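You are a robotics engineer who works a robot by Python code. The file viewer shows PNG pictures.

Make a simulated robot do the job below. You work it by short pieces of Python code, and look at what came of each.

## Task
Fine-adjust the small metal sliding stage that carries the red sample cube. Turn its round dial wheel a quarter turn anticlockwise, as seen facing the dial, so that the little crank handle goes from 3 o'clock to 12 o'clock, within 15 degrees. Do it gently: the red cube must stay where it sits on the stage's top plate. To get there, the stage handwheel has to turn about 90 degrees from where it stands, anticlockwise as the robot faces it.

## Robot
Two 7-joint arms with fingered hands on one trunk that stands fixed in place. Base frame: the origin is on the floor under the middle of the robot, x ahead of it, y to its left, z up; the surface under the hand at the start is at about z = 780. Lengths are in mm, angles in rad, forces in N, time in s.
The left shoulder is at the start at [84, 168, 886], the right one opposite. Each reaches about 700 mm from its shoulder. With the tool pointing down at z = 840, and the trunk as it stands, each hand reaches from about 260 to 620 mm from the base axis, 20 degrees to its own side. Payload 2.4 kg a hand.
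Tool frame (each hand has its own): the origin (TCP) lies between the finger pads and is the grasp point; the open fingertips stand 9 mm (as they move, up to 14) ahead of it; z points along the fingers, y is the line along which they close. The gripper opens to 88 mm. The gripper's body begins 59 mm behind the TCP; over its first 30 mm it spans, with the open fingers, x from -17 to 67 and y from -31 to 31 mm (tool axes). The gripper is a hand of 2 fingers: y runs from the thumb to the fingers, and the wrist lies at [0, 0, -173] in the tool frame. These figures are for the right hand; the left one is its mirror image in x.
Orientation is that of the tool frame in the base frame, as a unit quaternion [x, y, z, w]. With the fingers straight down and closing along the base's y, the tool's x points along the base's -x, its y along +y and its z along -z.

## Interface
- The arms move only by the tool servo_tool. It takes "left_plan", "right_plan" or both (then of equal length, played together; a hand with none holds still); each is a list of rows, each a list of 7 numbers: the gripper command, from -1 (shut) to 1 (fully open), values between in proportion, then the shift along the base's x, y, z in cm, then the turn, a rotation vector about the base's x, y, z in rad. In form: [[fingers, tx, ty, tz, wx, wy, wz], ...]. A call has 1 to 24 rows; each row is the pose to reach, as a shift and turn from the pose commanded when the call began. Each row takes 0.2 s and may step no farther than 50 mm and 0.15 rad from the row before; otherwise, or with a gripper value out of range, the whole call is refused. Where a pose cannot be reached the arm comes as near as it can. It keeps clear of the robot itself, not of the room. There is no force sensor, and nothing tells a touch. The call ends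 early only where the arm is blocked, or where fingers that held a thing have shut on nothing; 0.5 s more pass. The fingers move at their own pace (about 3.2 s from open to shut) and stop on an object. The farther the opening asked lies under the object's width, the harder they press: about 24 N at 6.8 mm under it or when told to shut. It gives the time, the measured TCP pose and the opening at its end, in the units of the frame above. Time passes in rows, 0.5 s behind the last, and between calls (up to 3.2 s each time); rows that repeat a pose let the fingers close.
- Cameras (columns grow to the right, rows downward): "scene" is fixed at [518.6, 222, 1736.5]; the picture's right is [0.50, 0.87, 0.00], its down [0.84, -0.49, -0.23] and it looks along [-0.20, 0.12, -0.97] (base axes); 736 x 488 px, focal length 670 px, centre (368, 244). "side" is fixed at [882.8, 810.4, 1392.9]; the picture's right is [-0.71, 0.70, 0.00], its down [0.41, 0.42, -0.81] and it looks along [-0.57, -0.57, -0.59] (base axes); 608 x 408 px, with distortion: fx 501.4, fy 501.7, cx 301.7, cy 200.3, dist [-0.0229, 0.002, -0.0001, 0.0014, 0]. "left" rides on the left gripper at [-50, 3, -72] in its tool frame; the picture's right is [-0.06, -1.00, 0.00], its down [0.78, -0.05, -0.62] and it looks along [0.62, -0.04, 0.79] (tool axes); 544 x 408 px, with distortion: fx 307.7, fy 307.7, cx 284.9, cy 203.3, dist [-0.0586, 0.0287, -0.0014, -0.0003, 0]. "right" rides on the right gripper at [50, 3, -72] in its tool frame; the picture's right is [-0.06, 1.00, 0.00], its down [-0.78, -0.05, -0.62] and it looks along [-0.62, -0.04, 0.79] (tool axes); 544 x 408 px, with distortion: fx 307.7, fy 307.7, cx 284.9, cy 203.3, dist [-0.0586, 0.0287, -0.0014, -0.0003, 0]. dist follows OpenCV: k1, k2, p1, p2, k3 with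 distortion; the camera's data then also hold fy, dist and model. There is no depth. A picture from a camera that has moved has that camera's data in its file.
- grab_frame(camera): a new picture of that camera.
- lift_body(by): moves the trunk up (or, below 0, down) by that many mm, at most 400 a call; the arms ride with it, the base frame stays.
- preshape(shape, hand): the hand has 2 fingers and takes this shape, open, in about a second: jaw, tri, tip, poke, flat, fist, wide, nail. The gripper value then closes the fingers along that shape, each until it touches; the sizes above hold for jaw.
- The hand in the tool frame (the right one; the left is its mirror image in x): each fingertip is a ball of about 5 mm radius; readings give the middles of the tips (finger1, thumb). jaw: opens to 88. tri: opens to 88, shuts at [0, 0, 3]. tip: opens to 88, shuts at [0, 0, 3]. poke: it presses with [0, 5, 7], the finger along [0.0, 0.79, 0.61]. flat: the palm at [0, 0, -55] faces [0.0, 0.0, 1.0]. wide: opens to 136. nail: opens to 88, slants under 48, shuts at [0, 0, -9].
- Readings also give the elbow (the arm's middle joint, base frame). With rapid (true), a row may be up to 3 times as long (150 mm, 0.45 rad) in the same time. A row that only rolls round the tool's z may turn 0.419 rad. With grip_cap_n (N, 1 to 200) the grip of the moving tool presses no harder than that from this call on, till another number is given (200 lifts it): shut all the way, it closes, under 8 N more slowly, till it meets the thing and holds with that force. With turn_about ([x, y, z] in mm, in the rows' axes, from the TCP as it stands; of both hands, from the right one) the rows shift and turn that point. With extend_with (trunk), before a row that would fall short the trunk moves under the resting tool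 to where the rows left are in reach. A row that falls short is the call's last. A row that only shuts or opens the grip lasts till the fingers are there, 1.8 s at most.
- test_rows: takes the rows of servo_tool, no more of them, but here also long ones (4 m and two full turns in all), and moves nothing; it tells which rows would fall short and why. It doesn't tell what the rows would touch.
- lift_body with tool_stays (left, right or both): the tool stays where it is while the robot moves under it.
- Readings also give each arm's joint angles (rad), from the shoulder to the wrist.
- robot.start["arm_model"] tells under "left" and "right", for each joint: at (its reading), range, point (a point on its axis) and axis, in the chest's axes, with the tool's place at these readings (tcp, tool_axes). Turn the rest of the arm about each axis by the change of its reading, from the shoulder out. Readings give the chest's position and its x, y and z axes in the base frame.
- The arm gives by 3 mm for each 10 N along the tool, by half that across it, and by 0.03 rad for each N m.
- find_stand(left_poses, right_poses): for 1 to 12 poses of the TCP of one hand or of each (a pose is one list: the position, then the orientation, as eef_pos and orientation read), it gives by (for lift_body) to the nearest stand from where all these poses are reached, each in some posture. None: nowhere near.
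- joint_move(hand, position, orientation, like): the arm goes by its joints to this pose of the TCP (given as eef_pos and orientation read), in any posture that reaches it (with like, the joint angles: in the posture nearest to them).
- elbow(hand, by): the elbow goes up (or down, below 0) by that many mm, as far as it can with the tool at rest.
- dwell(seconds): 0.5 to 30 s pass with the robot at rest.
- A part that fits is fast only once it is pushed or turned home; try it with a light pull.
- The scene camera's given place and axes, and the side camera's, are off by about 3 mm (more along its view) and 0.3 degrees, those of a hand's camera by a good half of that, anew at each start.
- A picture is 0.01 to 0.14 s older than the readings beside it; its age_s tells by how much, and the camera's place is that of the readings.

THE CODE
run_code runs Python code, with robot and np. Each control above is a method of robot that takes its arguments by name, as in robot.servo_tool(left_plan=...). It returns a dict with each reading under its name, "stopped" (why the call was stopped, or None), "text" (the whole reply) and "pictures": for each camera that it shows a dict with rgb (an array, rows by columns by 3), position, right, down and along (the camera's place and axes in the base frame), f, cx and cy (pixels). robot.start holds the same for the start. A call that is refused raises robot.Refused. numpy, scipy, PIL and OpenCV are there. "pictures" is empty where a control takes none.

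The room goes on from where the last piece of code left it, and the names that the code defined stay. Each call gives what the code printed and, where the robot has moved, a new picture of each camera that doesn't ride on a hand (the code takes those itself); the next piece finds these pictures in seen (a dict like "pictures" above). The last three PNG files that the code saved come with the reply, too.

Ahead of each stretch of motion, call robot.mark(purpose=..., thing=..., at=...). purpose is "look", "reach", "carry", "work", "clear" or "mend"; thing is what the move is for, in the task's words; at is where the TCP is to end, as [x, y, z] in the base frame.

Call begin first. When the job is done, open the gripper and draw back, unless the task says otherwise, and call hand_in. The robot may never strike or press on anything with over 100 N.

Request:
begin()

```text
The code runs in /workdir/runs/start0.
clock: 0.0
left_eef_pos: [292.6, 414.0, 1064.8]
left_orientation: [0.0, 1.0, 0.0, 0.0]
left_gripper_width: 87.9
left_shape: jaw
left_fingertips: [[0.7, 49.4, 2.5], [0.1, -49.3, 4.0]]
left_joint angles: [0.339, 2.56, -0.087, 1.065, 2.484, -2.012, 1.197]
left_elbow: [92.3, 318.1, 1114.9]
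right_eef_pos: [356.8, 26.7, 1070.7]
right_orientation: [-0.001, 1.0, -0.001, 0.0]
right_gripper_width: 87.8
right_shape: jaw
right_fingertips: [[-0.2, 49.3, 4.5], [0.9, -48.3, 3.4]]
right_joint angles: [2.878, 0.03, -1.829, 0.944, 2.569, -2.009, -0.565]
right_elbow: [224.9, -144.3, 1117.9]
trunk travel left (down, up): [-120.0, 730.0]
chest position: [67.6, 1.2, 890.8]
chest axes: [[0.9659, 0.0, -0.259], [-0.0004, 1.0, -0.0015], [0.259, 0.0015, 0.9659]]
at 0 s; pictures: scene, side
```

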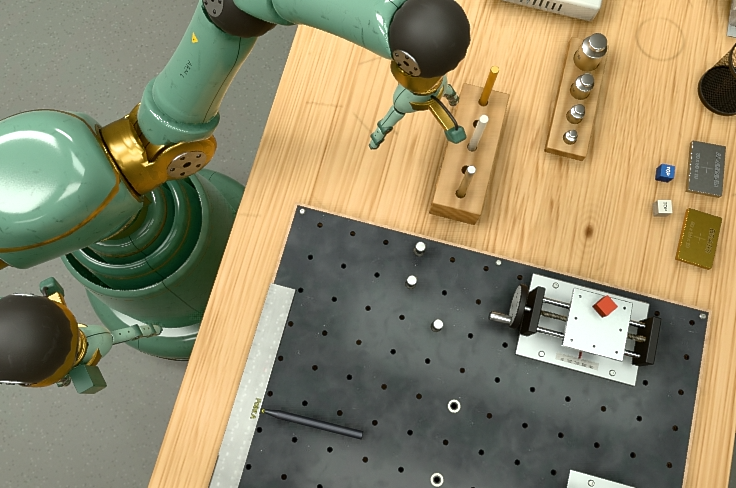

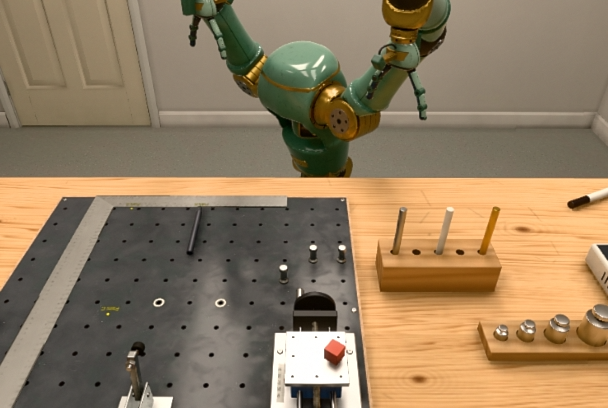

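```python
from PIL import Image
import cv2
print(robot.start.keys())
print(robot.start['text'])
P=robot.start['pictures']
for k,v in P.items():
    print(k,{a:b for a,b in v.items() if a!='rgb'})
def crop(img,box,s,name):
    x0,y0,x1,y1=box
    im=Image.fromarray(img[y0:y1,x0:x1]).resize(((x1-x0)*s,(y1-y0)*s),Image.BICUBIC)
    im.save(name)
crop(P['scene']['rgb'],(470,250,690,400),5,'a.png')
crop(P['side']['rgb'],(250,260,400,408),6,'b.png')
print(robot.start['arm_model'])
```

```text
dict_keys(['stopped', 'text', 'clock', 'left_eef_pos', 'left_orientation', 'left_gripper_width', 'left_shape', 'left_fingertips', 'left_joint angles', 'left_elbow', 'right_eef_pos', 'right_orientation', 'right_gripper_width', 'right_shape', 'right_fingertips', 'right_joint angles', 'right_elbow', 'trunk travel left (down, up)', 'chest position', 'chest axes', 'pictures', 'arm_model'])
clock: 0.0
left_eef_pos: [292.6, 414.0, 1064.8]
left_orientation: [0.0, 1.0, 0.0, 0.0]
left_gripper_width: 87.9
left_shape: jaw
left_fingertips: [[0.7, 49.4, 2.5], [0.1, -49.3, 4.0]]
left_joint angles: [0.339, 2.56, -0.087, 1.065, 2.484, -2.012, 1.197]
left_elbow: [92.3, 318.1, 1114.9]
right_eef_pos: [356.8, 26.7, 1070.7]
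right_orientation: [-0.001, 1.0, -0.001, 0.0]
right_gripper_width: 87.8
right_shape: jaw
right_fingertips: [[-0.2, 49.3, 4.5], [0.9, -48.3, 3.4]]
right_joint angles: [2.878, 0.03, -1.829, 0.944, 2.569, -2.009, -0.565]
right_elbow: [224.9, -144.3, 1117.9]
trunk travel left (down, up): [-120.0, 730.0]
chest position: [67.6, 1.2, 890.8]
chest axes: [[0.9659, 0.0, -0.259], [-0.0004, 1.0, -0.0015], [0.259, 0.0015, 0.9659]]
scene {'position': array([ 518.6,  222. , 1736.5]), 'right': array([0.5003, 0.8658, 0.    ]), 'down': array([ 0.8421, -0.4866, -0.2324]), 'along': array([-0.2012,  0.1163, -0.9726]), 'f': 670.4, 'cx': 368.0, 'cy': 244.0, 'age_s': 0.09}
right {'position': array([ 306.5,   30.1, 1140.3]), 'right': array([ 0.0596,  0.9983, -0.0028]), 'down': array([ 0.785 , -0.0451,  0.6179]), 'along': array([ 0.6167, -0.039 , -0.7863]), 'f': 307.7, 'cx': 284.9, 'cy': 203.3, 'fy': 307.7, 'dist': array([-0.0586,  0.0287, -0.0014, -0.0003,  0.    ]), 'model': 'radial', 'age_s': 0.099}
left {'position': array([ 341.6,  417.7, 1136.3]), 'right': array([ 0.0622, -0.998 , -0.0024]), 'down': array([-0.7838, -0.0503,  0.6189]), 'along': array([-0.6179, -0.0366, -0.7854]), 'f': 307.7, 'cx': 284.9, 'cy': 203.3, 'fy': 307.7, 'dist': array([-0.0586,  0.0287, -0.0014, -0.0003,  0.    ]), 'model': 'radial', 'age_s': 0.073}
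side {'position': array([ 882.8,  810.4, 1392.9]), 'right': array([-0.711 ,  0.7032,  0.    ]), 'down': array([ 0.4139,  0.4185, -0.8084]), 'along': array([-0.5685, -0.5748, -0.5886]), 'f': 501.4, 'cx': 301.7, 'cy': 200.3, 'fy': 501.7, 'dist': array([-0.0229,  0.002 , -0.0001,  0.0014,  0.    ]), 'model': 'radial', 'age_s': 0.078}
{'left': {'at': [0.3379, 2.56075, -0.08762, 1.06535, 2.48395, -2.01167, 1.19747], 'range': [[-1.15192, 2.96706], [-0.40143, 2.56563], [-2.56563, 2.56563], [0.03491, 2.51327], [-2.86234, 2.86234], [-2.00713, 2.00713], [-3.00197, 3.00197]], 'point': [[16.9, 102.4, 0.0], [16.9, 166.5, 0.1], [-5.8, 210.9, 64.0], [-32.6, 316.6, 221.2], [3.9, 355.0, 287.0], [122.7, 410.9, 394.6], [137.2, 411.1, 341.5]], 'axis': [[0.0004, -1.0, -0.0014], [0.9424, -0.0001, 0.3346], [0.2799, -0.5475, -0.7886], [0.1001, 0.8336, -0.5433], [-0.6999, -0.3291, -0.6339], [0.353, -0.9309, 0.0935], [-0.2629, -0.0028, 0.9648]], 'slides': [False, False, False, False, False, False, False], 'tcp': [168.2, 411.4, 227.6], 'tool_axes': [[-0.9648, -0.0005, -0.2629], [-0.0013, 1.0, 0.0025], [0.2629, 0.0028, -0.9648]]}, 'right': {'at': [2.87892, 0.03019, -1.82945, 0.9444, 2.5693, -2.00835, -0.56514], 'range': [[-1.15192, 2.96706], [-0.40143, 2.56563], [-2.56563, 2.56563], [0.03491, 2.51327], [-2.86234, 2.86234], [-2.00713, 2.00713], [-3.00197, 3.00197]], 'point': [[17.0, -105.0, -0.3], [17.0, -169.1, -0.4], [37.8, -171.7, 78.0], [93.3, -151.1, 259.8], [123.4, -106.3, 324.8], [183.9, 23.5, 416.0], [198.3, 23.6, 362.9]], 'axis': [[0.0004, -1.0, -0.0014], [0.9665, 0.0007, -0.2565], [0.2564, -0.0315, 0.9661], [-0.9325, 0.255, 0.2558], [0.3564, 0.7645, 0.5371], [0.8157, -0.535, 0.2203], [0.2618, 0.0018, -0.9651]], 'slides': [False, False, False, False, False, False, False], 'tcp': [229.2, 23.8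, 248.9], 'tool_axes': [[-0.9651, -0.0007, -0.2618], [-0.0012, 1.0, 0.0016], [0.2618, 0.0018, -0.9651]]}}
at 0 s; pictures: a.png, b.png
```

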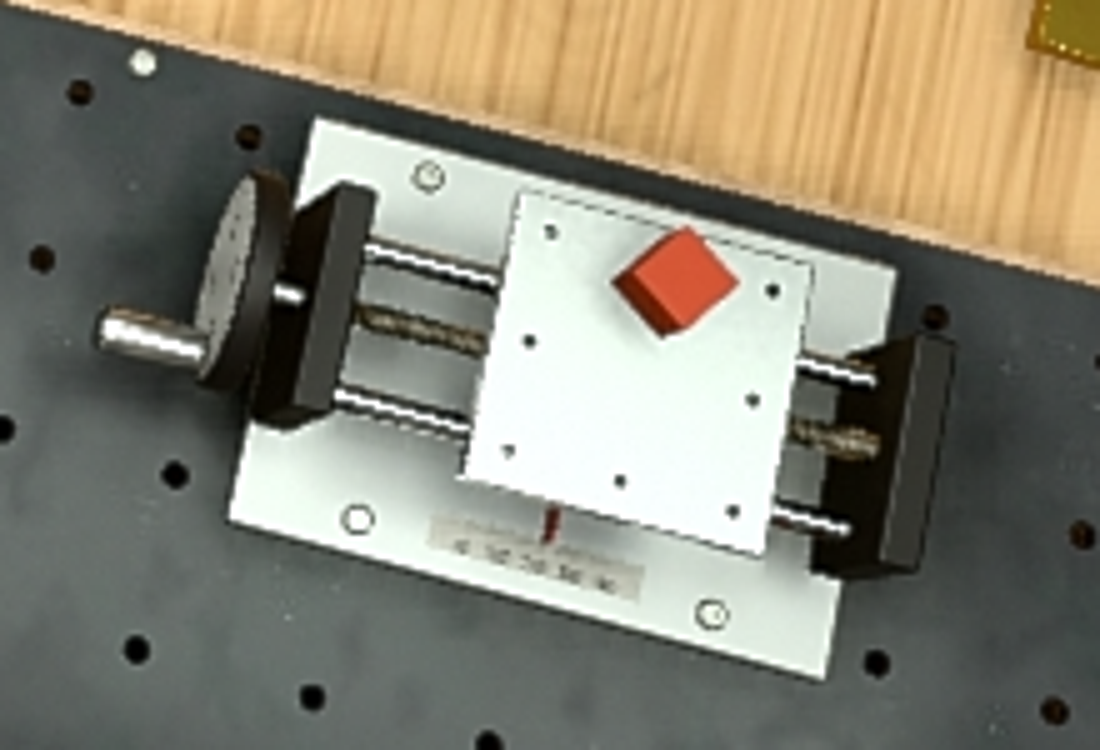

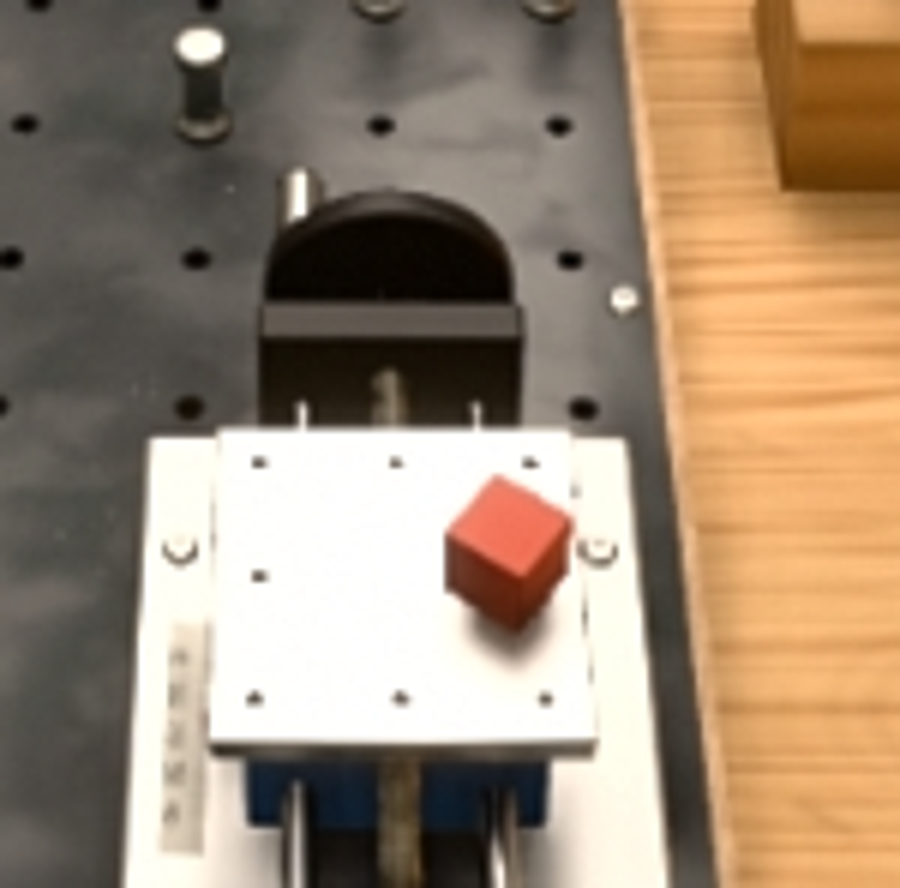

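```python
def ray(cam,u,v):
    f=cam['f'];fy=cam.get('fy',f)
    K=np.array([[f,0,cam['cx']],[0,fy,cam['cy']],[0,0,1.]])
    d=cam.get('dist',np.zeros(5))
    x,y=cv2.undistortPoints(np.array([[[u,v]]],float),K,np.array(d,float))[0,0]
    r=cam['along']+x*cam['right']+y*cam['down']
    return np.array(cam['position'],float),r/np.linalg.norm(r)
def proj(cam,p):
    f=cam['f'];fy=cam.get('fy',f)
    q=np.array(p,float)-cam['position']
    X=np.stack([q@cam['right'],q@cam['down'],q@cam['along']],-1).reshape(-1,3)
    K=np.array([[f,0,cam['cx']],[0,fy,cam['cy']],[0,0,1.]])
    d=np.array(cam.get('dist',np.zeros(5)),float)
    return cv2.projectPoints(X,np.zeros(3),np.zeros(3),K,d)[0].reshape(np.shape(p)[:-1]+(2,))
def tri(*obs):
    A=np.zeros((3,3));b=np.zeros(3);R=[]
    for cam,u,v in obs:
        o,r=ray(cam,u,v);M=np.eye(3)-np.outer(r,r);A+=M;b+=M@o;R.append((o,M))
    p=np.linalg.solve(A,b)
    return p,[round(float(np.linalg.norm(M@(p-o))),1) for o,M in R]
def onz(cam,u,v,z):
    o,r=ray(cam,u,v);return o+r*(z-o[2])/r[2]
sc=P['scene'];sd=P['side']
A=lambda x,y:(sc,470+(x+.5)/5-.5,250+(y+.5)/5-.5)
B=lambda x,y:(sd,250+(x+.5)/6-.5,260+(y+.5)/6-.5)
np.set_printoptions(precision=3,suppress=True)
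for n,a,b in [('plate c1',(465,477),(218,430)),('plate c2',(520,190),(570,432)),('plate c3',(812,265),(594,742)),('plate c4',(762,555),(211,742)),
  ('hole',(509,450),(260,462)),('hole',(551,232),(530,463)),('hole',(772,290),(546,698)),('hole',(733,511),(255,698)),
  ('bolt',(358,519),(180,548)),('bolt',(428,176),(598,549)),('base c',(230,518),(150,438)),('base c',(316,118),(627,438)),
  ('handle tip',(103,328),(299,178)),('cube',(686,227),(572,518)),('blk top',(345,183),(522,305)),('blk top',(297,405),(262,305))]:
    print(n,*tri(A(*a),B(*b)))
print('pin',tri((sc,437.5,324.5),(sd,283,267.3)))
print('pin',tri((sc,411,281),(sd,313,247)))
print('pin',tri((sc,420,246.5),(sd,342,247.5)))
print('washer',tri((sc,454,406),(sd,221,302.5)))
print('boardscrew',tri((sc,498.5,262.5),(sd,353.5,309.5)))
Image.fromarray(P['left']['rgb']).save('l.png');Image.fromarray(P['right']['rgb']).save('r.png')
```

```text
plate c1 [582.964 479.9   848.778] [2.3, 2.3]
plate c2 [526.43  535.695 847.976] [2.0, 2.0]
plate c3 [582.457 591.931 847.3  ] [2.2, 2.2]
plate c4 [638.64  536.511 847.297] [2.1, 2.1]
hole [582.851 493.571 849.623] [2.4, 2.4]
hole [540.108 535.922 849.347] [2.1, 2.1]
hole [582.444 578.448 848.468] [2.0, 2.0]
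hole [625.401 535.988 848.462] [2.2, 2.2]
bolt [582.031 464.314 790.886] [2.6, 2.6]
bolt [510.657 535.178 790.845] [2.4, 2.4]
base c [564.059 433.811 789.478] [2.7, 2.7]
base c [479.989 517.455 789.78 ] [1.8, 1.8]
handle tip [501.687 423.135 828.615] [2.2, 2.2]
cube [556.099 560.968 867.427] [1.9, 1.9]
blk top [501.129 498.479 840.51 ] [1.9, 1.9]
blk top [545.078 454.443 840.028] [2.1, 2.1]
pin (array([475.662, 357.189, 812.581]), [1.9, 1.9])
pin (array([404.809, 356.986, 813.266]), [1.4, 1.4])
pin (array([368.941, 393.181, 812.755]), [1.8, 1.8])
washer (array([581.897, 322.84 , 782.154]), [1.9, 1.9])
boardscrew (array([441.904, 484.508, 784.552]), [2.1, 2.1])
at 0 s; pictures: l.png, r.png
```

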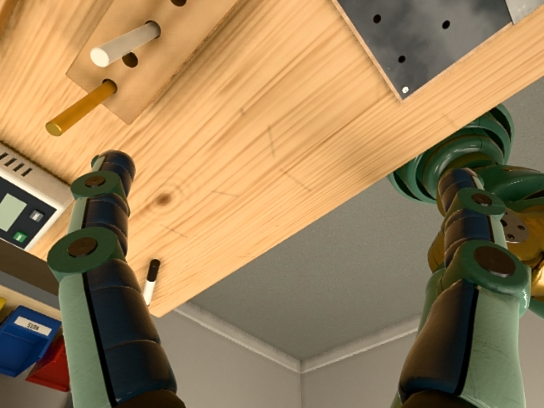

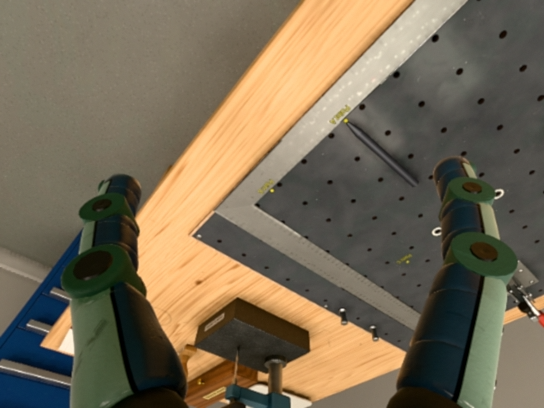

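```python
from scipy.spatial.transform import Rotation as Rot
def avg(cam,n=6):
    L=[robot.grab_frame(camera=cam)['pictures'][cam] for i in range(n)]
    c=dict(L[-1]);c['rgb']=np.mean([x['rgb'] for x in L],0).round().astype(np.uint8);return c
sc0=avg('scene');sd0=avg('side')
crop(sc0['rgb'],(480,275,560,345),12,'a.png')
crop(sd0['rgb'],(280,280,350,340),14,'b.png')
av=np.array([1,1,0])/2**.5;lv=np.array([-1,1,0])/2**.5;zv=np.array([0,0,1.])
S=np.array([av,lv,zv])
for a,b in [((471,170),(403,209)),((484,119),(450,209)),((494,69),(497,208))]:
    p,e=tri((sc,*a),(sd,*b));print('rod',p,S@p,e)
def toolR(p,phi):
    p=np.radians(p);z=np.cos(p)*av-np.sin(p)*zv;y=lv;x=np.cross(y,z)
    return Rot.from_rotvec(-av*np.radians(phi))*Rot.from_matrix(np.array([x,y,z]).T)
p0=np.array(robot.start['left_eef_pos']);R0=Rot.from_quat(robot.start['left_orientation'])
def row(g,p,R,pc,Rc):
    return [float(g)]+[float(v) for v in (p-pc)/10]+[float(v) for v in (R*Rc.inv()).as_rotvec()]
C=S.T@np.array([665,-33,828]);r=22.5
def crank(th): 
    th=np.radians(th);return C+r*(-lv*np.cos(th)+zv*np.sin(th))
for pit,ph0 in [(45,-45),(50,-40),(55,-45),(65,-45)]:
    R=toolR(pit,ph0);rows=[row(0,crank(0)-60*R.apply([0,0,1]),R,p0,R0)]
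    for th in range(0,91,10): rows.append(row(0,crank(th),toolR(pit,ph0+th),p0,R0))
    t=robot.test_rows(left_plan=rows);print(pit,ph0,t['text'])
print(t.keys())
```

```text
rod [333.566 480.565 924.881] [575.678 103.944 924.881] [1.6, 1.6]
rod [282.629 532.251 925.568] [576.207 176.51  925.568] [1.4, 1.4]
rod [228.58  582.217 925.484] [573.319 250.059 925.484] [1.0, 1.0]
45 -45 every row is in reach
left fingertips at the last pose, as now bent (base frame): [[470.0, 471.0, 815.0], [520.0, 422.0, 885.0]]
50 -40 every row is in reach
left fingertips at the last pose, as now bent (base frame): [[472.0, 469.0, 812.0], [517.0, 424.0, 888.0]]
55 -45 every row is in reach
left fingertips at the last pose, as now bent (base frame): [[470.0, 471.0, 815.0], [520.0, 421.0, 885.0]]
65 -45 every row is in reach
left fingertips at the last pose, as now bent (base frame): [[470.0, 470.0, 815.0], [519.0, 421.0, 885.0]]
dict_keys(['stopped', 'text', 'every row is in reach', 'left fingertips at the last pose, as now bent (base frame)', 'pictures'])
at 0 s; pictures: scene, side, a.png, b.png
```

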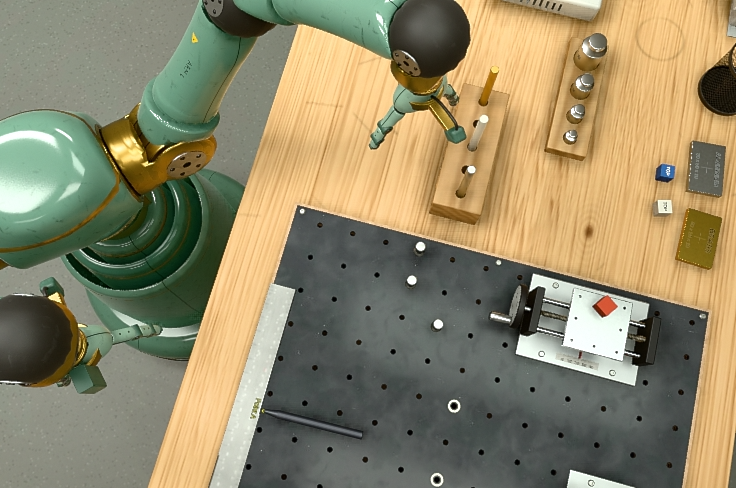

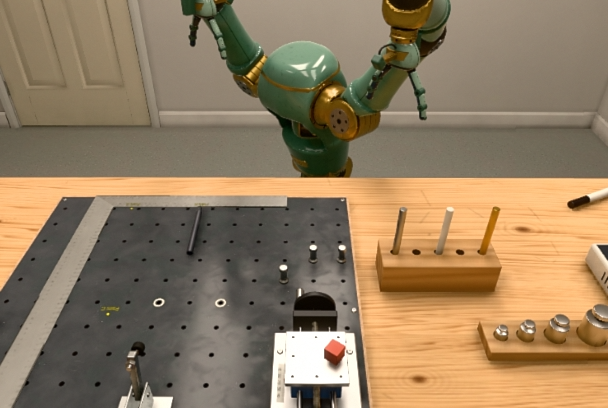

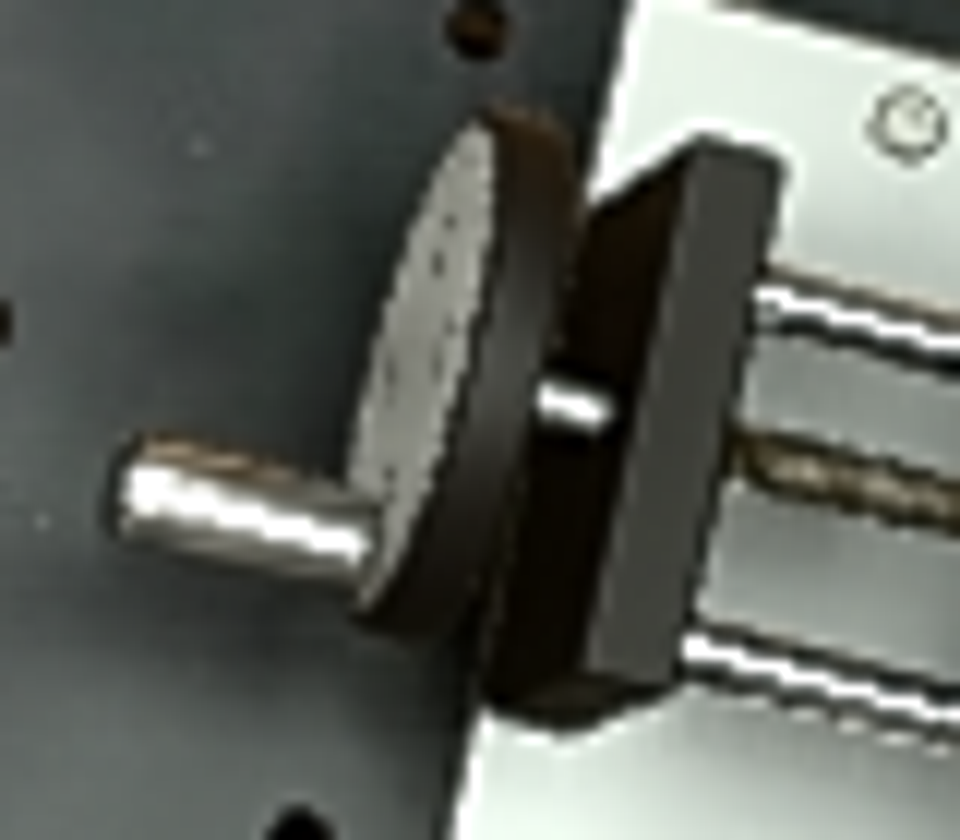

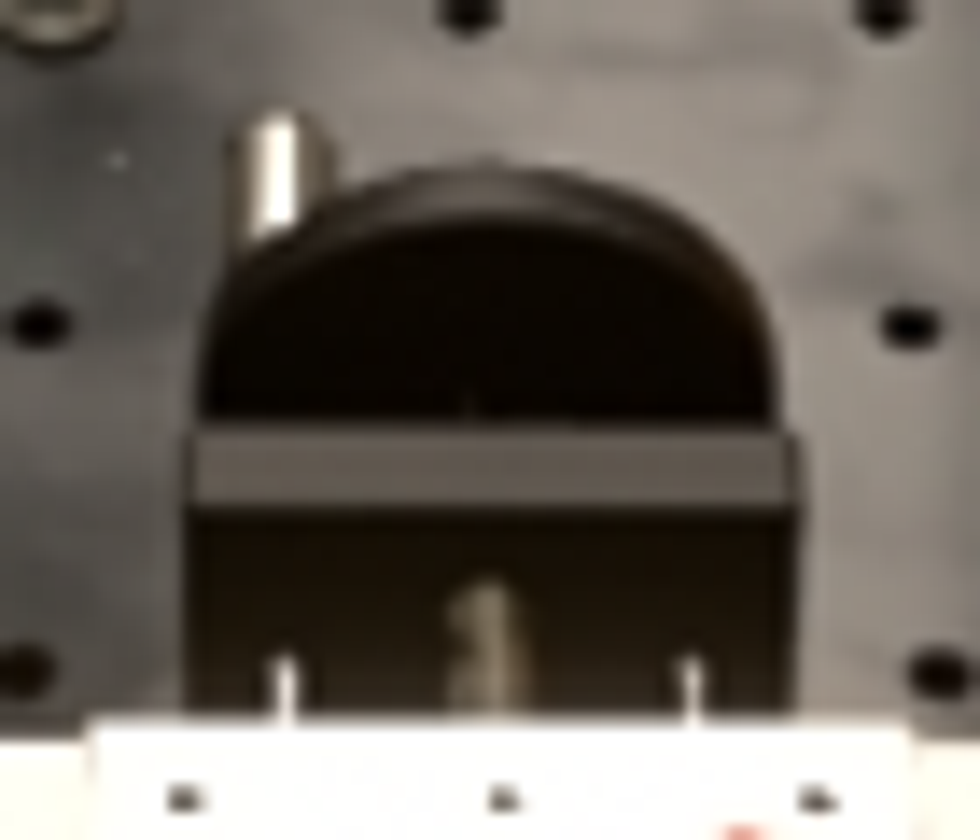

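```python
from scipy import ndimage as ndi
from scipy.optimize import least_squares
def holes(cam,amin,amax,k=15,z=782):
    g=cv2.cvtColor(cam['rgb'],cv2.COLOR_RGB2GRAY)
    bg=cv2.medianBlur(g,k).astype(float)
    d=1-g/(bg+1)
    lab,n=ndi.label((d>0.42)&(bg>35)&(bg<150))
    out=[]
    for i in range(1,n+1):
        m=lab==i
        if amin<=m.sum()<=amax:
            m=ndi.binary_dilation(m);w=np.clip(d,0,1)*m
            v,u=ndi.center_of_mass(w)
            if 5<u<g.shape[1]-6 and 5<v<g.shape[0]-6: out.append([u,v,*(S@onz(cam,u,v,z))[:2]])
    return np.array(out)
def match(H,tol=7):
    g0=np.array([539.,-33.5])
    ij=np.round((H[:,2:]-g0)/50);e=H[:,2:]-g0-ij*50
    ok=(np.linalg.norm(e,axis=1)<tol)&(H[:,3]<30)
    X=np.c_[g0+ij[ok]*50,np.full(ok.sum(),782.)]@S
    return H[ok,:2],X,e[ok]
def adj(cam,x):
    c=dict(cam);R=Rot.from_rotvec(x[3:6]/1000)
    c['position']=cam['position']+x[:3]
    for k in('right','down','along'):c[k]=R.apply(cam[k])
    return c
cal={}
for n,cam in(('sc',sc0),('sd',sd0)):
    uv,X,e=match(holes(cam,4,45))
    f=lambda x:np.r_[((proj(adj(cam,x),X)-uv)/0.2).ravel(),x[:3]/4,x[3:]/6]
    s=least_squares(f,np.zeros(6),loss='soft_l1')
    cal[n]=adj(cam,s.x)
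    print(n,len(uv),e.mean(0),e.std(0),s.x,np.median(np.abs(proj(cal[n],X)-uv)))
sc=cal['sc'];sd=cal['sd']
for n,a,b in [('hole',(509,450),(260,462)),('hole',(551,232),(530,463)),('hole',(772,290),(546,698)),('hole',(733,511),(255,698)),
  ('bolt',(358,519),(180,548)),('bolt',(428,176),(598,549)),('base c',(230,518),(150,438)),('base c',(316,118),(627,438)),
  ('cube',(686,227),(572,518)),('blk top',(345,183),(522,305)),('blk top',(297,405),(262,305))]:
    p,e=tri(A(*a),B(*b));print(n,S@p,e)
def circ(a,l,z,r,n=72):
    t=np.linspace(0,2*np.pi,n+1)
    return np.c_[np.full(n+1,a),l+r*np.cos(t),z+r*np.sin(t)]@S
def overlay(cam,box,s,curves,name,gam=0.7):
    x0,y0,x1,y1=box
    im=(255*(cam['rgb'][y0:y1,x0:x1]/255.)**gam).astype(np.uint8)
    im=cv2.resize(im,None,fx=s,fy=s,interpolation=cv2.INTER_CUBIC)
    for c in curves:
        q=(proj(cam,c)-[x0,y0]+.5)*s-.5
        cv2.polylines(im,[np.round(q).astype(np.int32)],False,(0,255,0),1)
    Image.fromarray(im).save(name)
def model(af,l,z,Rd,th,rc,L,rh,ang=0):
    hl=l-rc*np.cos(np.radians(ang));hz=z+rc*np.sin(np.radians(ang))
    return [circ(af,l,z,Rd),circ(af+th,l,z,Rd),circ(af,hl,hz,rh),circ(af-L,hl,hz,rh)]
m=model(687,-33.5,824,30,10,22,30,5.5)
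overlay(sc,(480,275,560,345),12,m,'a.png');overlay(sd,(280,280,350,340),14,m,'b.png')
```

```text
sc 68 [-0.574  2.606] [1.135 0.846] [-1.683 -2.42  -2.837  1.08  -4.297  1.445] 0.038213190126981544
sd 85 [ 0.422 -3.236] [1.627 1.114] [-6.25  -2.557 -2.609  1.124 -2.607 -0.141] 0.05938524626790809
hole [760.319 -63.313 850.022] [0.1, 0.1]
hole [760.089  -3.474 849.729] [0.2, 0.2]
hole [819.822  -3.354 849.371] [0.2, 0.2]
hole [820.126 -63.391 849.356] [0.2, 0.2]
bolt [739.256 -83.443 791.549] [0.1, 0.1]
bolt [738.956  16.589 791.469] [0.1, 0.1]
base c [705.111 -92.279 789.895] [0.1, 0.1]
base c [704.882  25.694 790.132] [0.5, 0.5]
cube [788.952   2.925 867.922] [0.4, 0.4]
blk top [706.278  -2.407 840.519] [0.4, 0.4]
blk top [706.175 -64.306 840.082] [0.4, 0.4]
at 0 s; pictures: a.png, b.png
```

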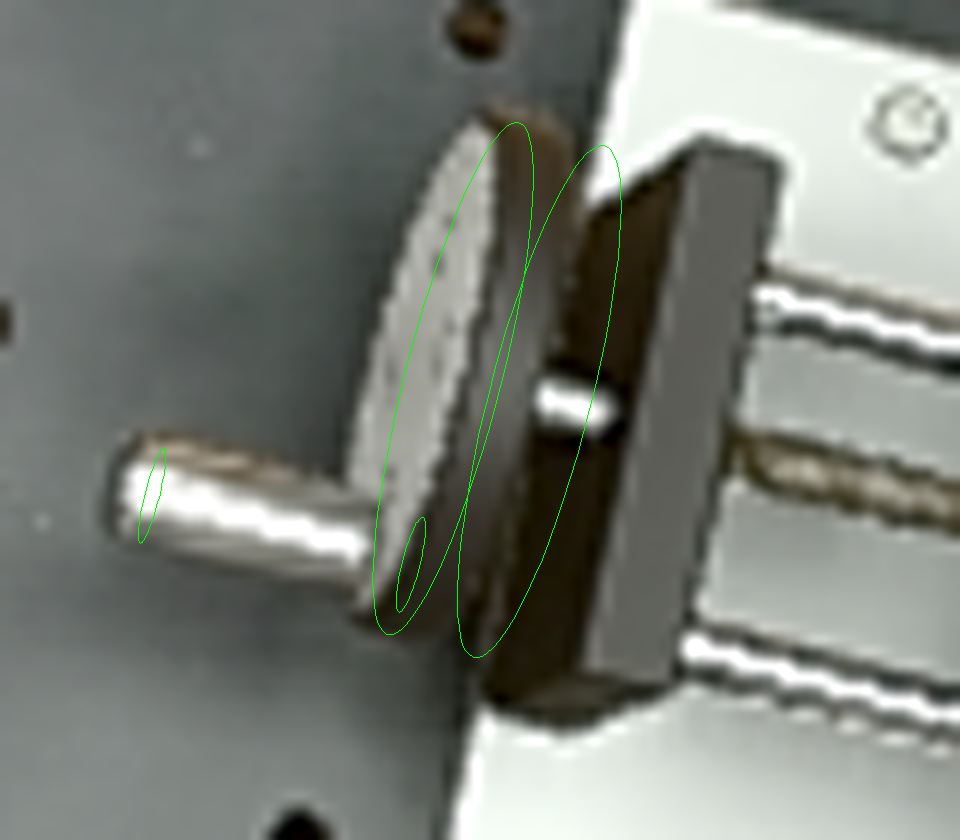

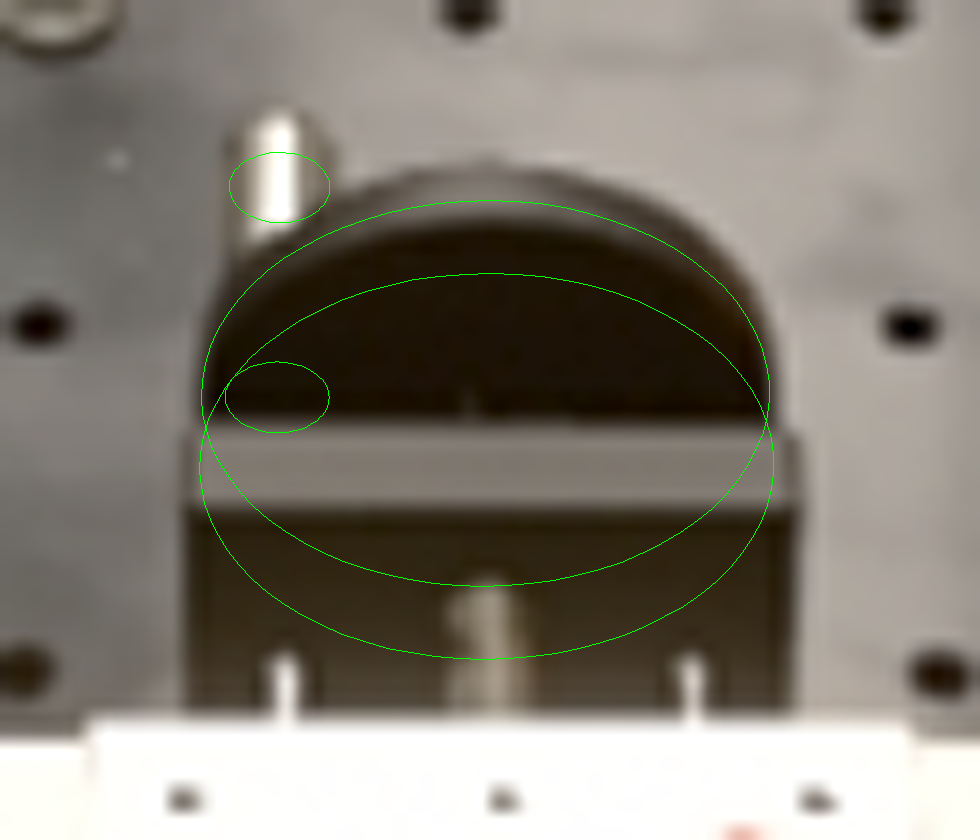

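```python
C=S.T@np.array([664,-33.5,823]);r=22.0
PIT,PH0=45,-55
Rg=toolR(PIT,PH0)
pre=crank(0)+S.T@np.array([-30,-27,42])
rv=(Rg*R0.inv()).as_rotvec();print(np.linalg.norm(rv),pre)
gopen=40/88*2-1
N=17;rows=[]
for i in range(1,N+1):
    t=i/N;s=t*t*(3-2*t)
    p=p0+(pre-p0)*s;p[2]=p0[2]+(pre[2]-p0[2])*(0.6*s+0.4*s*s)
    rows.append(row(1+(gopen-1)*min(1,t*1.25),p,Rot.from_rotvec(rv*s)*R0,p0,R0))
chk=rows+[row(gopen,crank(th),toolR(PIT,PH0+th),p0,R0) for th in (0,20,40,60,80,95)]
t=robot.test_rows(left_plan=chk);print(t['text'])
if 'every row is in reach' in t['text']:
    robot.mark(purpose='reach',thing='crank handle of the stage dial wheel',at=[float(v) for v in crank(0)])
    o=robot.servo_tool(left_plan=rows);print(o['text'])
    pc,Rc=pre.copy(),Rg
    h1=avg('left',4);crop(h1['rgb'],(0,0,544,408),2,'l.png')
```

```text
1.2021341723304633 [506.642 389.969 865.   ]
every row is in reach
left fingertips at the last pose, as now bent (base frame): [[466.0, 474.0, 813.0], [520.0, 420.0, 876.0]]
clock: 4.7
left_eef_pos: [505.8, 389.0, 864.4]
left_orientation: [-0.151, 0.825, 0.523, 0.15]
left_gripper_width: 39.8
left_shape: jaw
left_fingertips: [[0.1, 24.7, 3.3], [-0.2, -26.7, 3.0]]
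left_joint angles: [-0.613, 2.449, 0.66, 1.55, 1.107, -1.778, 2.531]
left_elbow: [264.4, 330.4, 1009.6]
right_eef_pos: [357.0, 26.8, 1070.8]
right_orientation: [-0.001, 1.0, -0.001, -0.001]
right_gripper_width: 87.8
right_shape: jaw
right_fingertips: [[-0.2, 49.3, 4.5], [0.3, -50.7, 2.9]]
right_joint angles: [2.882, 0.026, -1.827, 0.939, 2.571, -2.012, -0.565]
right_elbow: [221.0, -147.3, 1117.5]
left joints allow a turn about the tool's z of: [5.585, -0.524]
trunk travel left (down, up): [-120.0, 730.0]
chest position: [67.7, 1.6, 890.9]
chest axes: [[0.9655, -0.0003, -0.2605], [0.0, 1.0, -0.0012], [0.2605, 0.0012, 0.9655]]
at 5 s; pictures: scene, side, l.png
```

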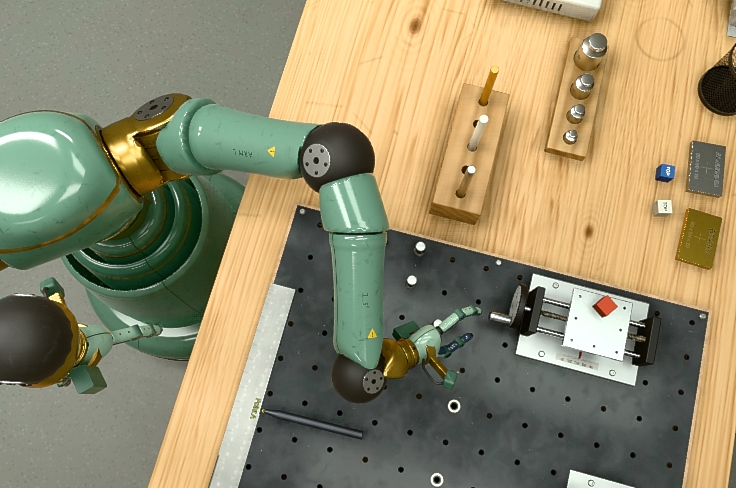

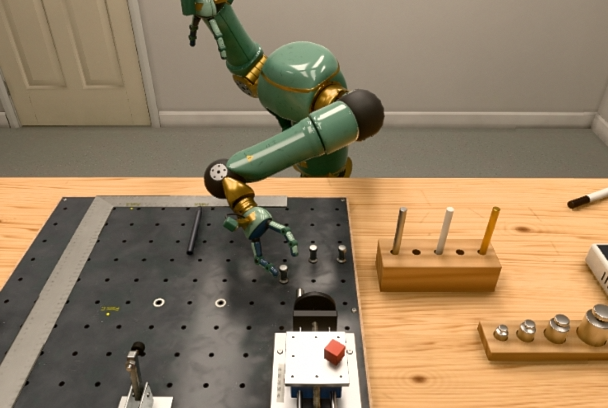

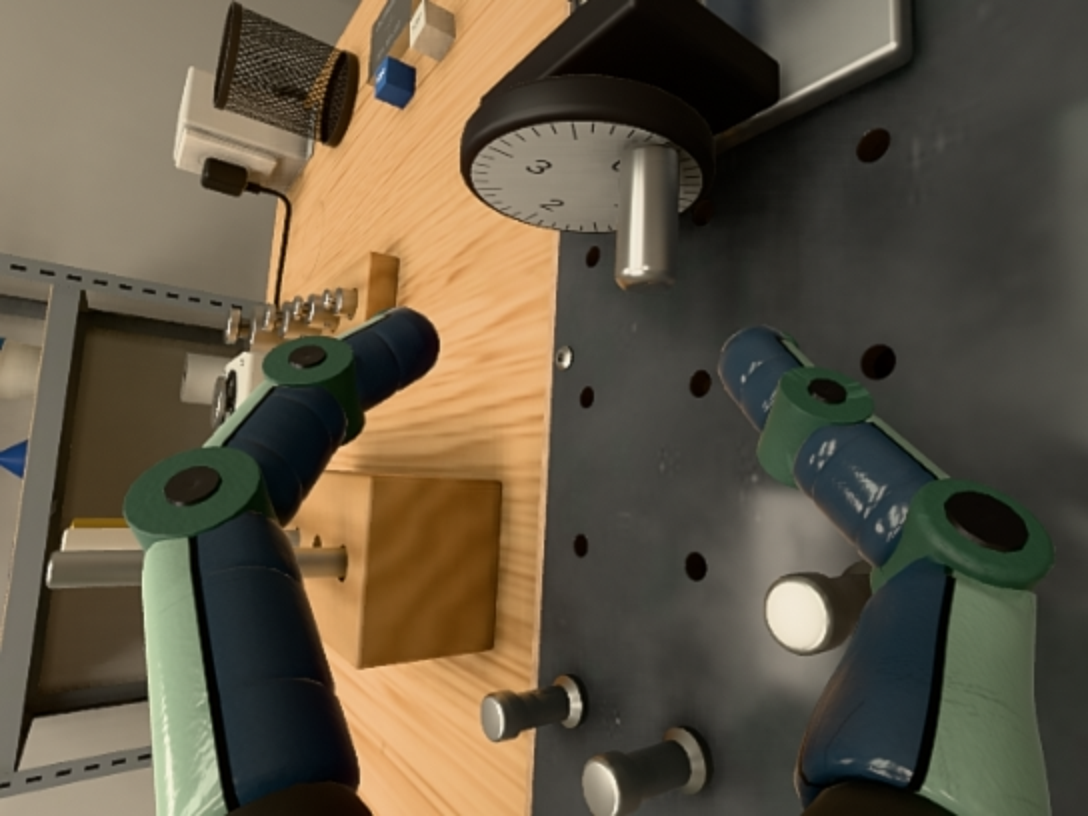

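```python
print({k:v for k,v in h1.items() if k!='rgb'})
pts=np.array([(873,145),(878,361),(700,383),(696,566),(593,256),(587,397),(581,545)],float)
uv=(pts+.5)/2-.5
g=cv2.cvtColor(h1['rgb'],cv2.COLOR_RGB2GRAY).astype(float)
X=[]
for u,v in uv:
    q=S@onz(h1,u,v,782);q2=S@onz(h1,u,v,780)
    g0=np.array([539.,-33.5]);n=g0+np.round((q[:2]-g0)/50)*50
    print(q,q2,n);X.append(S.T@np.r_[n,782])
X=np.array(X)
# pin tops
pins=[tri((sc,437.5,324.5),(sd,283,267.3)),tri((sc,411,281),(sd,313,247)),tri((sc,420,246.5),(sd,342,247.5))]
for p,e in pins:print(S@p,e,proj(h1,p)*2+.5)
m=model(682.5,-33.5,824,30.5,8,22,30,6)
overlay(h1,(210,10,390,170),6,m,'l.png')
overlay(sc,(480,275,560,345),12,m,'a.png');overlay(sd,(280,280,350,340),14,m,'b.png')
```

```text
{'position': array([542.6, 329.7, 918.3]), 'right': array([ 0.462, -0.399, -0.792]), 'down': array([-0.748, -0.655, -0.107]), 'along': array([-0.476,  0.642, -0.601]), 'f': 307.7, 'cx': 284.9, 'cy': 203.3, 'fy': 307.7, 'dist': array([-0.059,  0.029, -0.001, -0.   ,  0.   ]), 'model': 'radial', 'age_s': 0.076}
[698.326 -85.211 782.   ] [699.522 -84.253 780.   ] [689.  -83.5]
[646.204 -85.203 782.   ] [646.635 -84.244 780.   ] [639.  -83.5]
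[646.27 -33.   782.  ] [646.702 -31.275 780.   ] [639.  -33.5]
[594.085 -33.104 782.   ] [593.751 -31.381 780.   ] [589.  -33.5]
[698.631  19.029 782.   ] [699.832  21.517 780.   ] [689.   16.5]
[646.306  19.106 782.   ] [646.739  21.595 780.   ] [639.   16.5]
[594.307  18.945 782.   ] [593.976  21.432 780.   ] [589.   16.5]
[588.745 -84.009 811.998] [0.7, 0.7] [797.168 639.868]
[538.642 -34.281 812.262] [1.2, 1.2] [610.019 803.136]
[538.883  16.467 811.671] [0.6, 0.6] [503.124 729.484]
at 5 s; pictures: l.png, a.png, b.png
```

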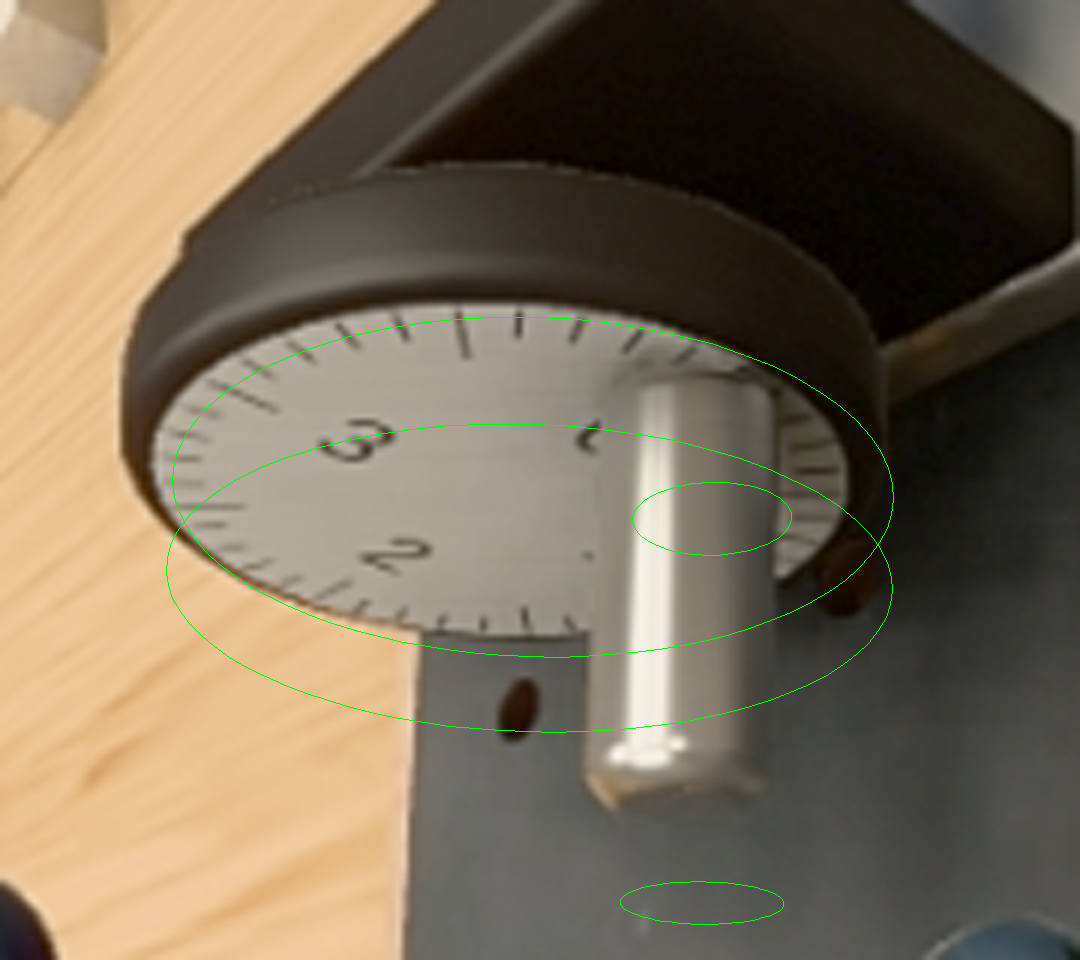

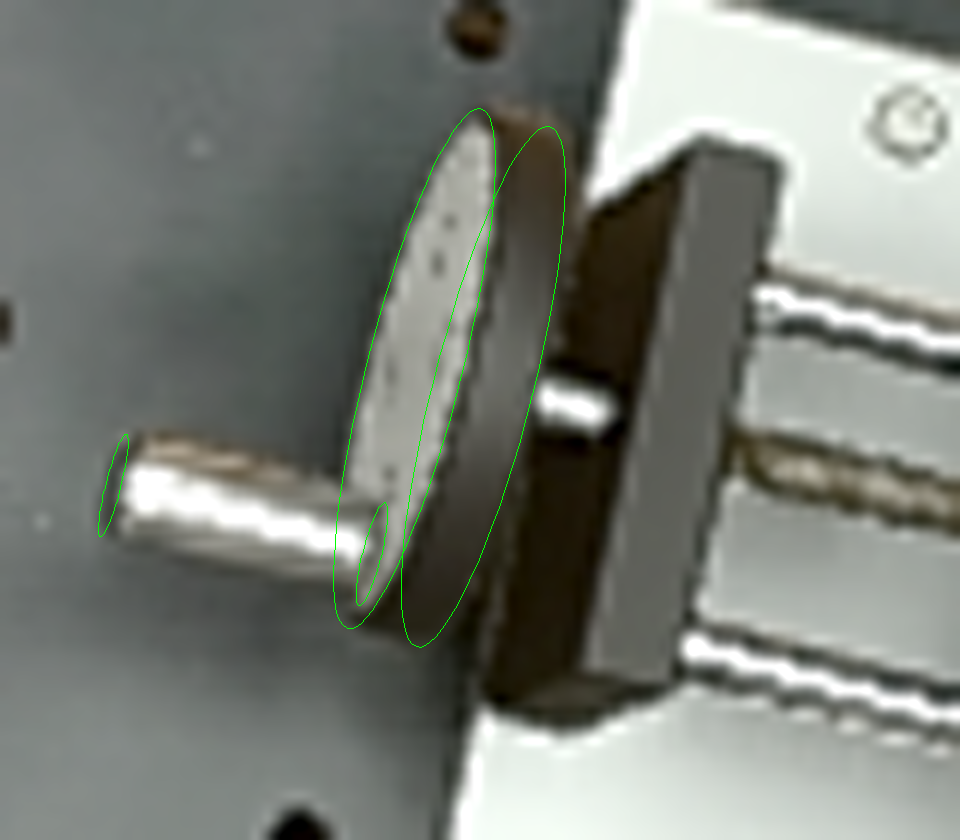

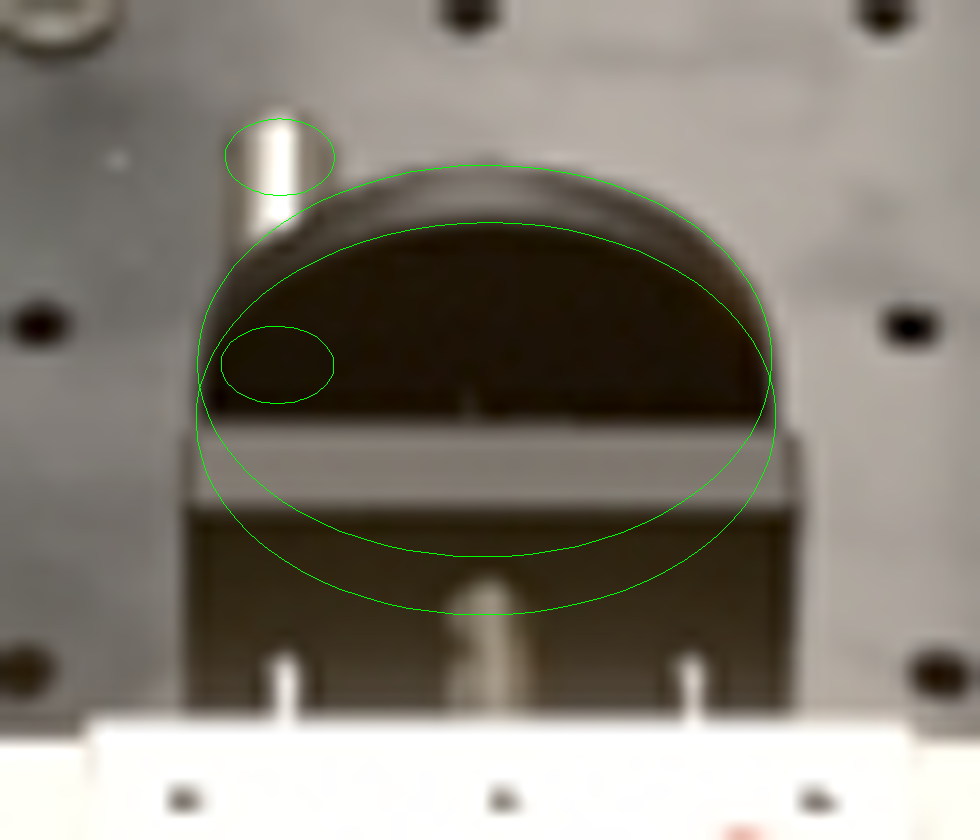

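```python
# refine hole centres
uv2=[]
for u,v in uv:
    x0,y0=int(u)-14,int(v)-14
    w=g[y0:y0+29,x0:x0+29];bg=np.median(np.r_[w[0],w[-1],w[:,0],w[:,-1]]);lo=w[12:17,12:17].mean()
    d=np.clip((bg-w)/(bg-lo),0,1);lab,n=ndi.label(d>.5);mk=ndi.binary_dilation(lab==lab[14,14],iterations=1)
    cy,cx=ndi.center_of_mass(d*mk);uv2.append((x0+cx,y0+cy))
uv2=np.array(uv2);print(uv2-uv)
f=lambda x:np.r_[((proj(adj(h1,x),X)-uv2)/0.25).ravel(),x[3:]/4]
s=least_squares(f,np.zeros(6));print('cam adj',S@s.x[:3],S@s.x[3:],np.abs(f(s.x)[:14]).max()*.25)
h1b=adj(h1,s.x)
tcp=np.array(o['left_eef_pos']);Rm=Rot.from_quat(o['left_orientation'])
toB=lambda p:h1b['position']+Rot.from_rotvec(s.x[3:]/1000).apply(p-h1['position'])
print('tcp in board frame',S@toB(tcp),'base',S@tcp)
tips=[tcp+Rm.apply(t) for t in ([0,25.5,3.2],[0,-25.5,3.2])]
def ball(cam,p,r):
    t=np.linspace(0,2*np.pi,40);d=p-cam['position'];d/=np.linalg.norm(d)
    e1=np.cross(d,cam['down']);e1/=np.linalg.norm(e1);e2=np.cross(d,e1)
    return p+r*(np.outer(np.cos(t),e1)+np.outer(np.sin(t),e2))
sc1=dict(sc);sc1['rgb']=avg('scene',4)['rgb'];sd1=dict(sd);sd1['rgb']=avg('side',4)['rgb']
overlay(sc1,(425,285,505,365),11,[ball(sc1,toB(t),5) for t in tips],'a.png')
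overlay(sd1,(245,220,325,300),11,[ball(sd1,toB(t),5) for t in tips],'b.png')
overlay(h1b,(160,10,420,220),4,m+[ball(h1b,toB(t),5) for t in tips],'l.png')
```

```text
[[ 0.044  0.309]
 [-0.018  0.493]
 [-0.014  0.166]
 [-0.339  0.117]
 [-0.142  0.217]
 [-0.227  0.093]
 [-0.312  0.178]]
cam adj [-5.612  4.412 -5.482] [-1.182  0.702  2.301] 0.08290371222210524
tcp in board frame [626.913 -78.205 858.827] base [632.719 -82.59  864.4  ]
at 5 s; pictures: a.png, b.png, l.png
```

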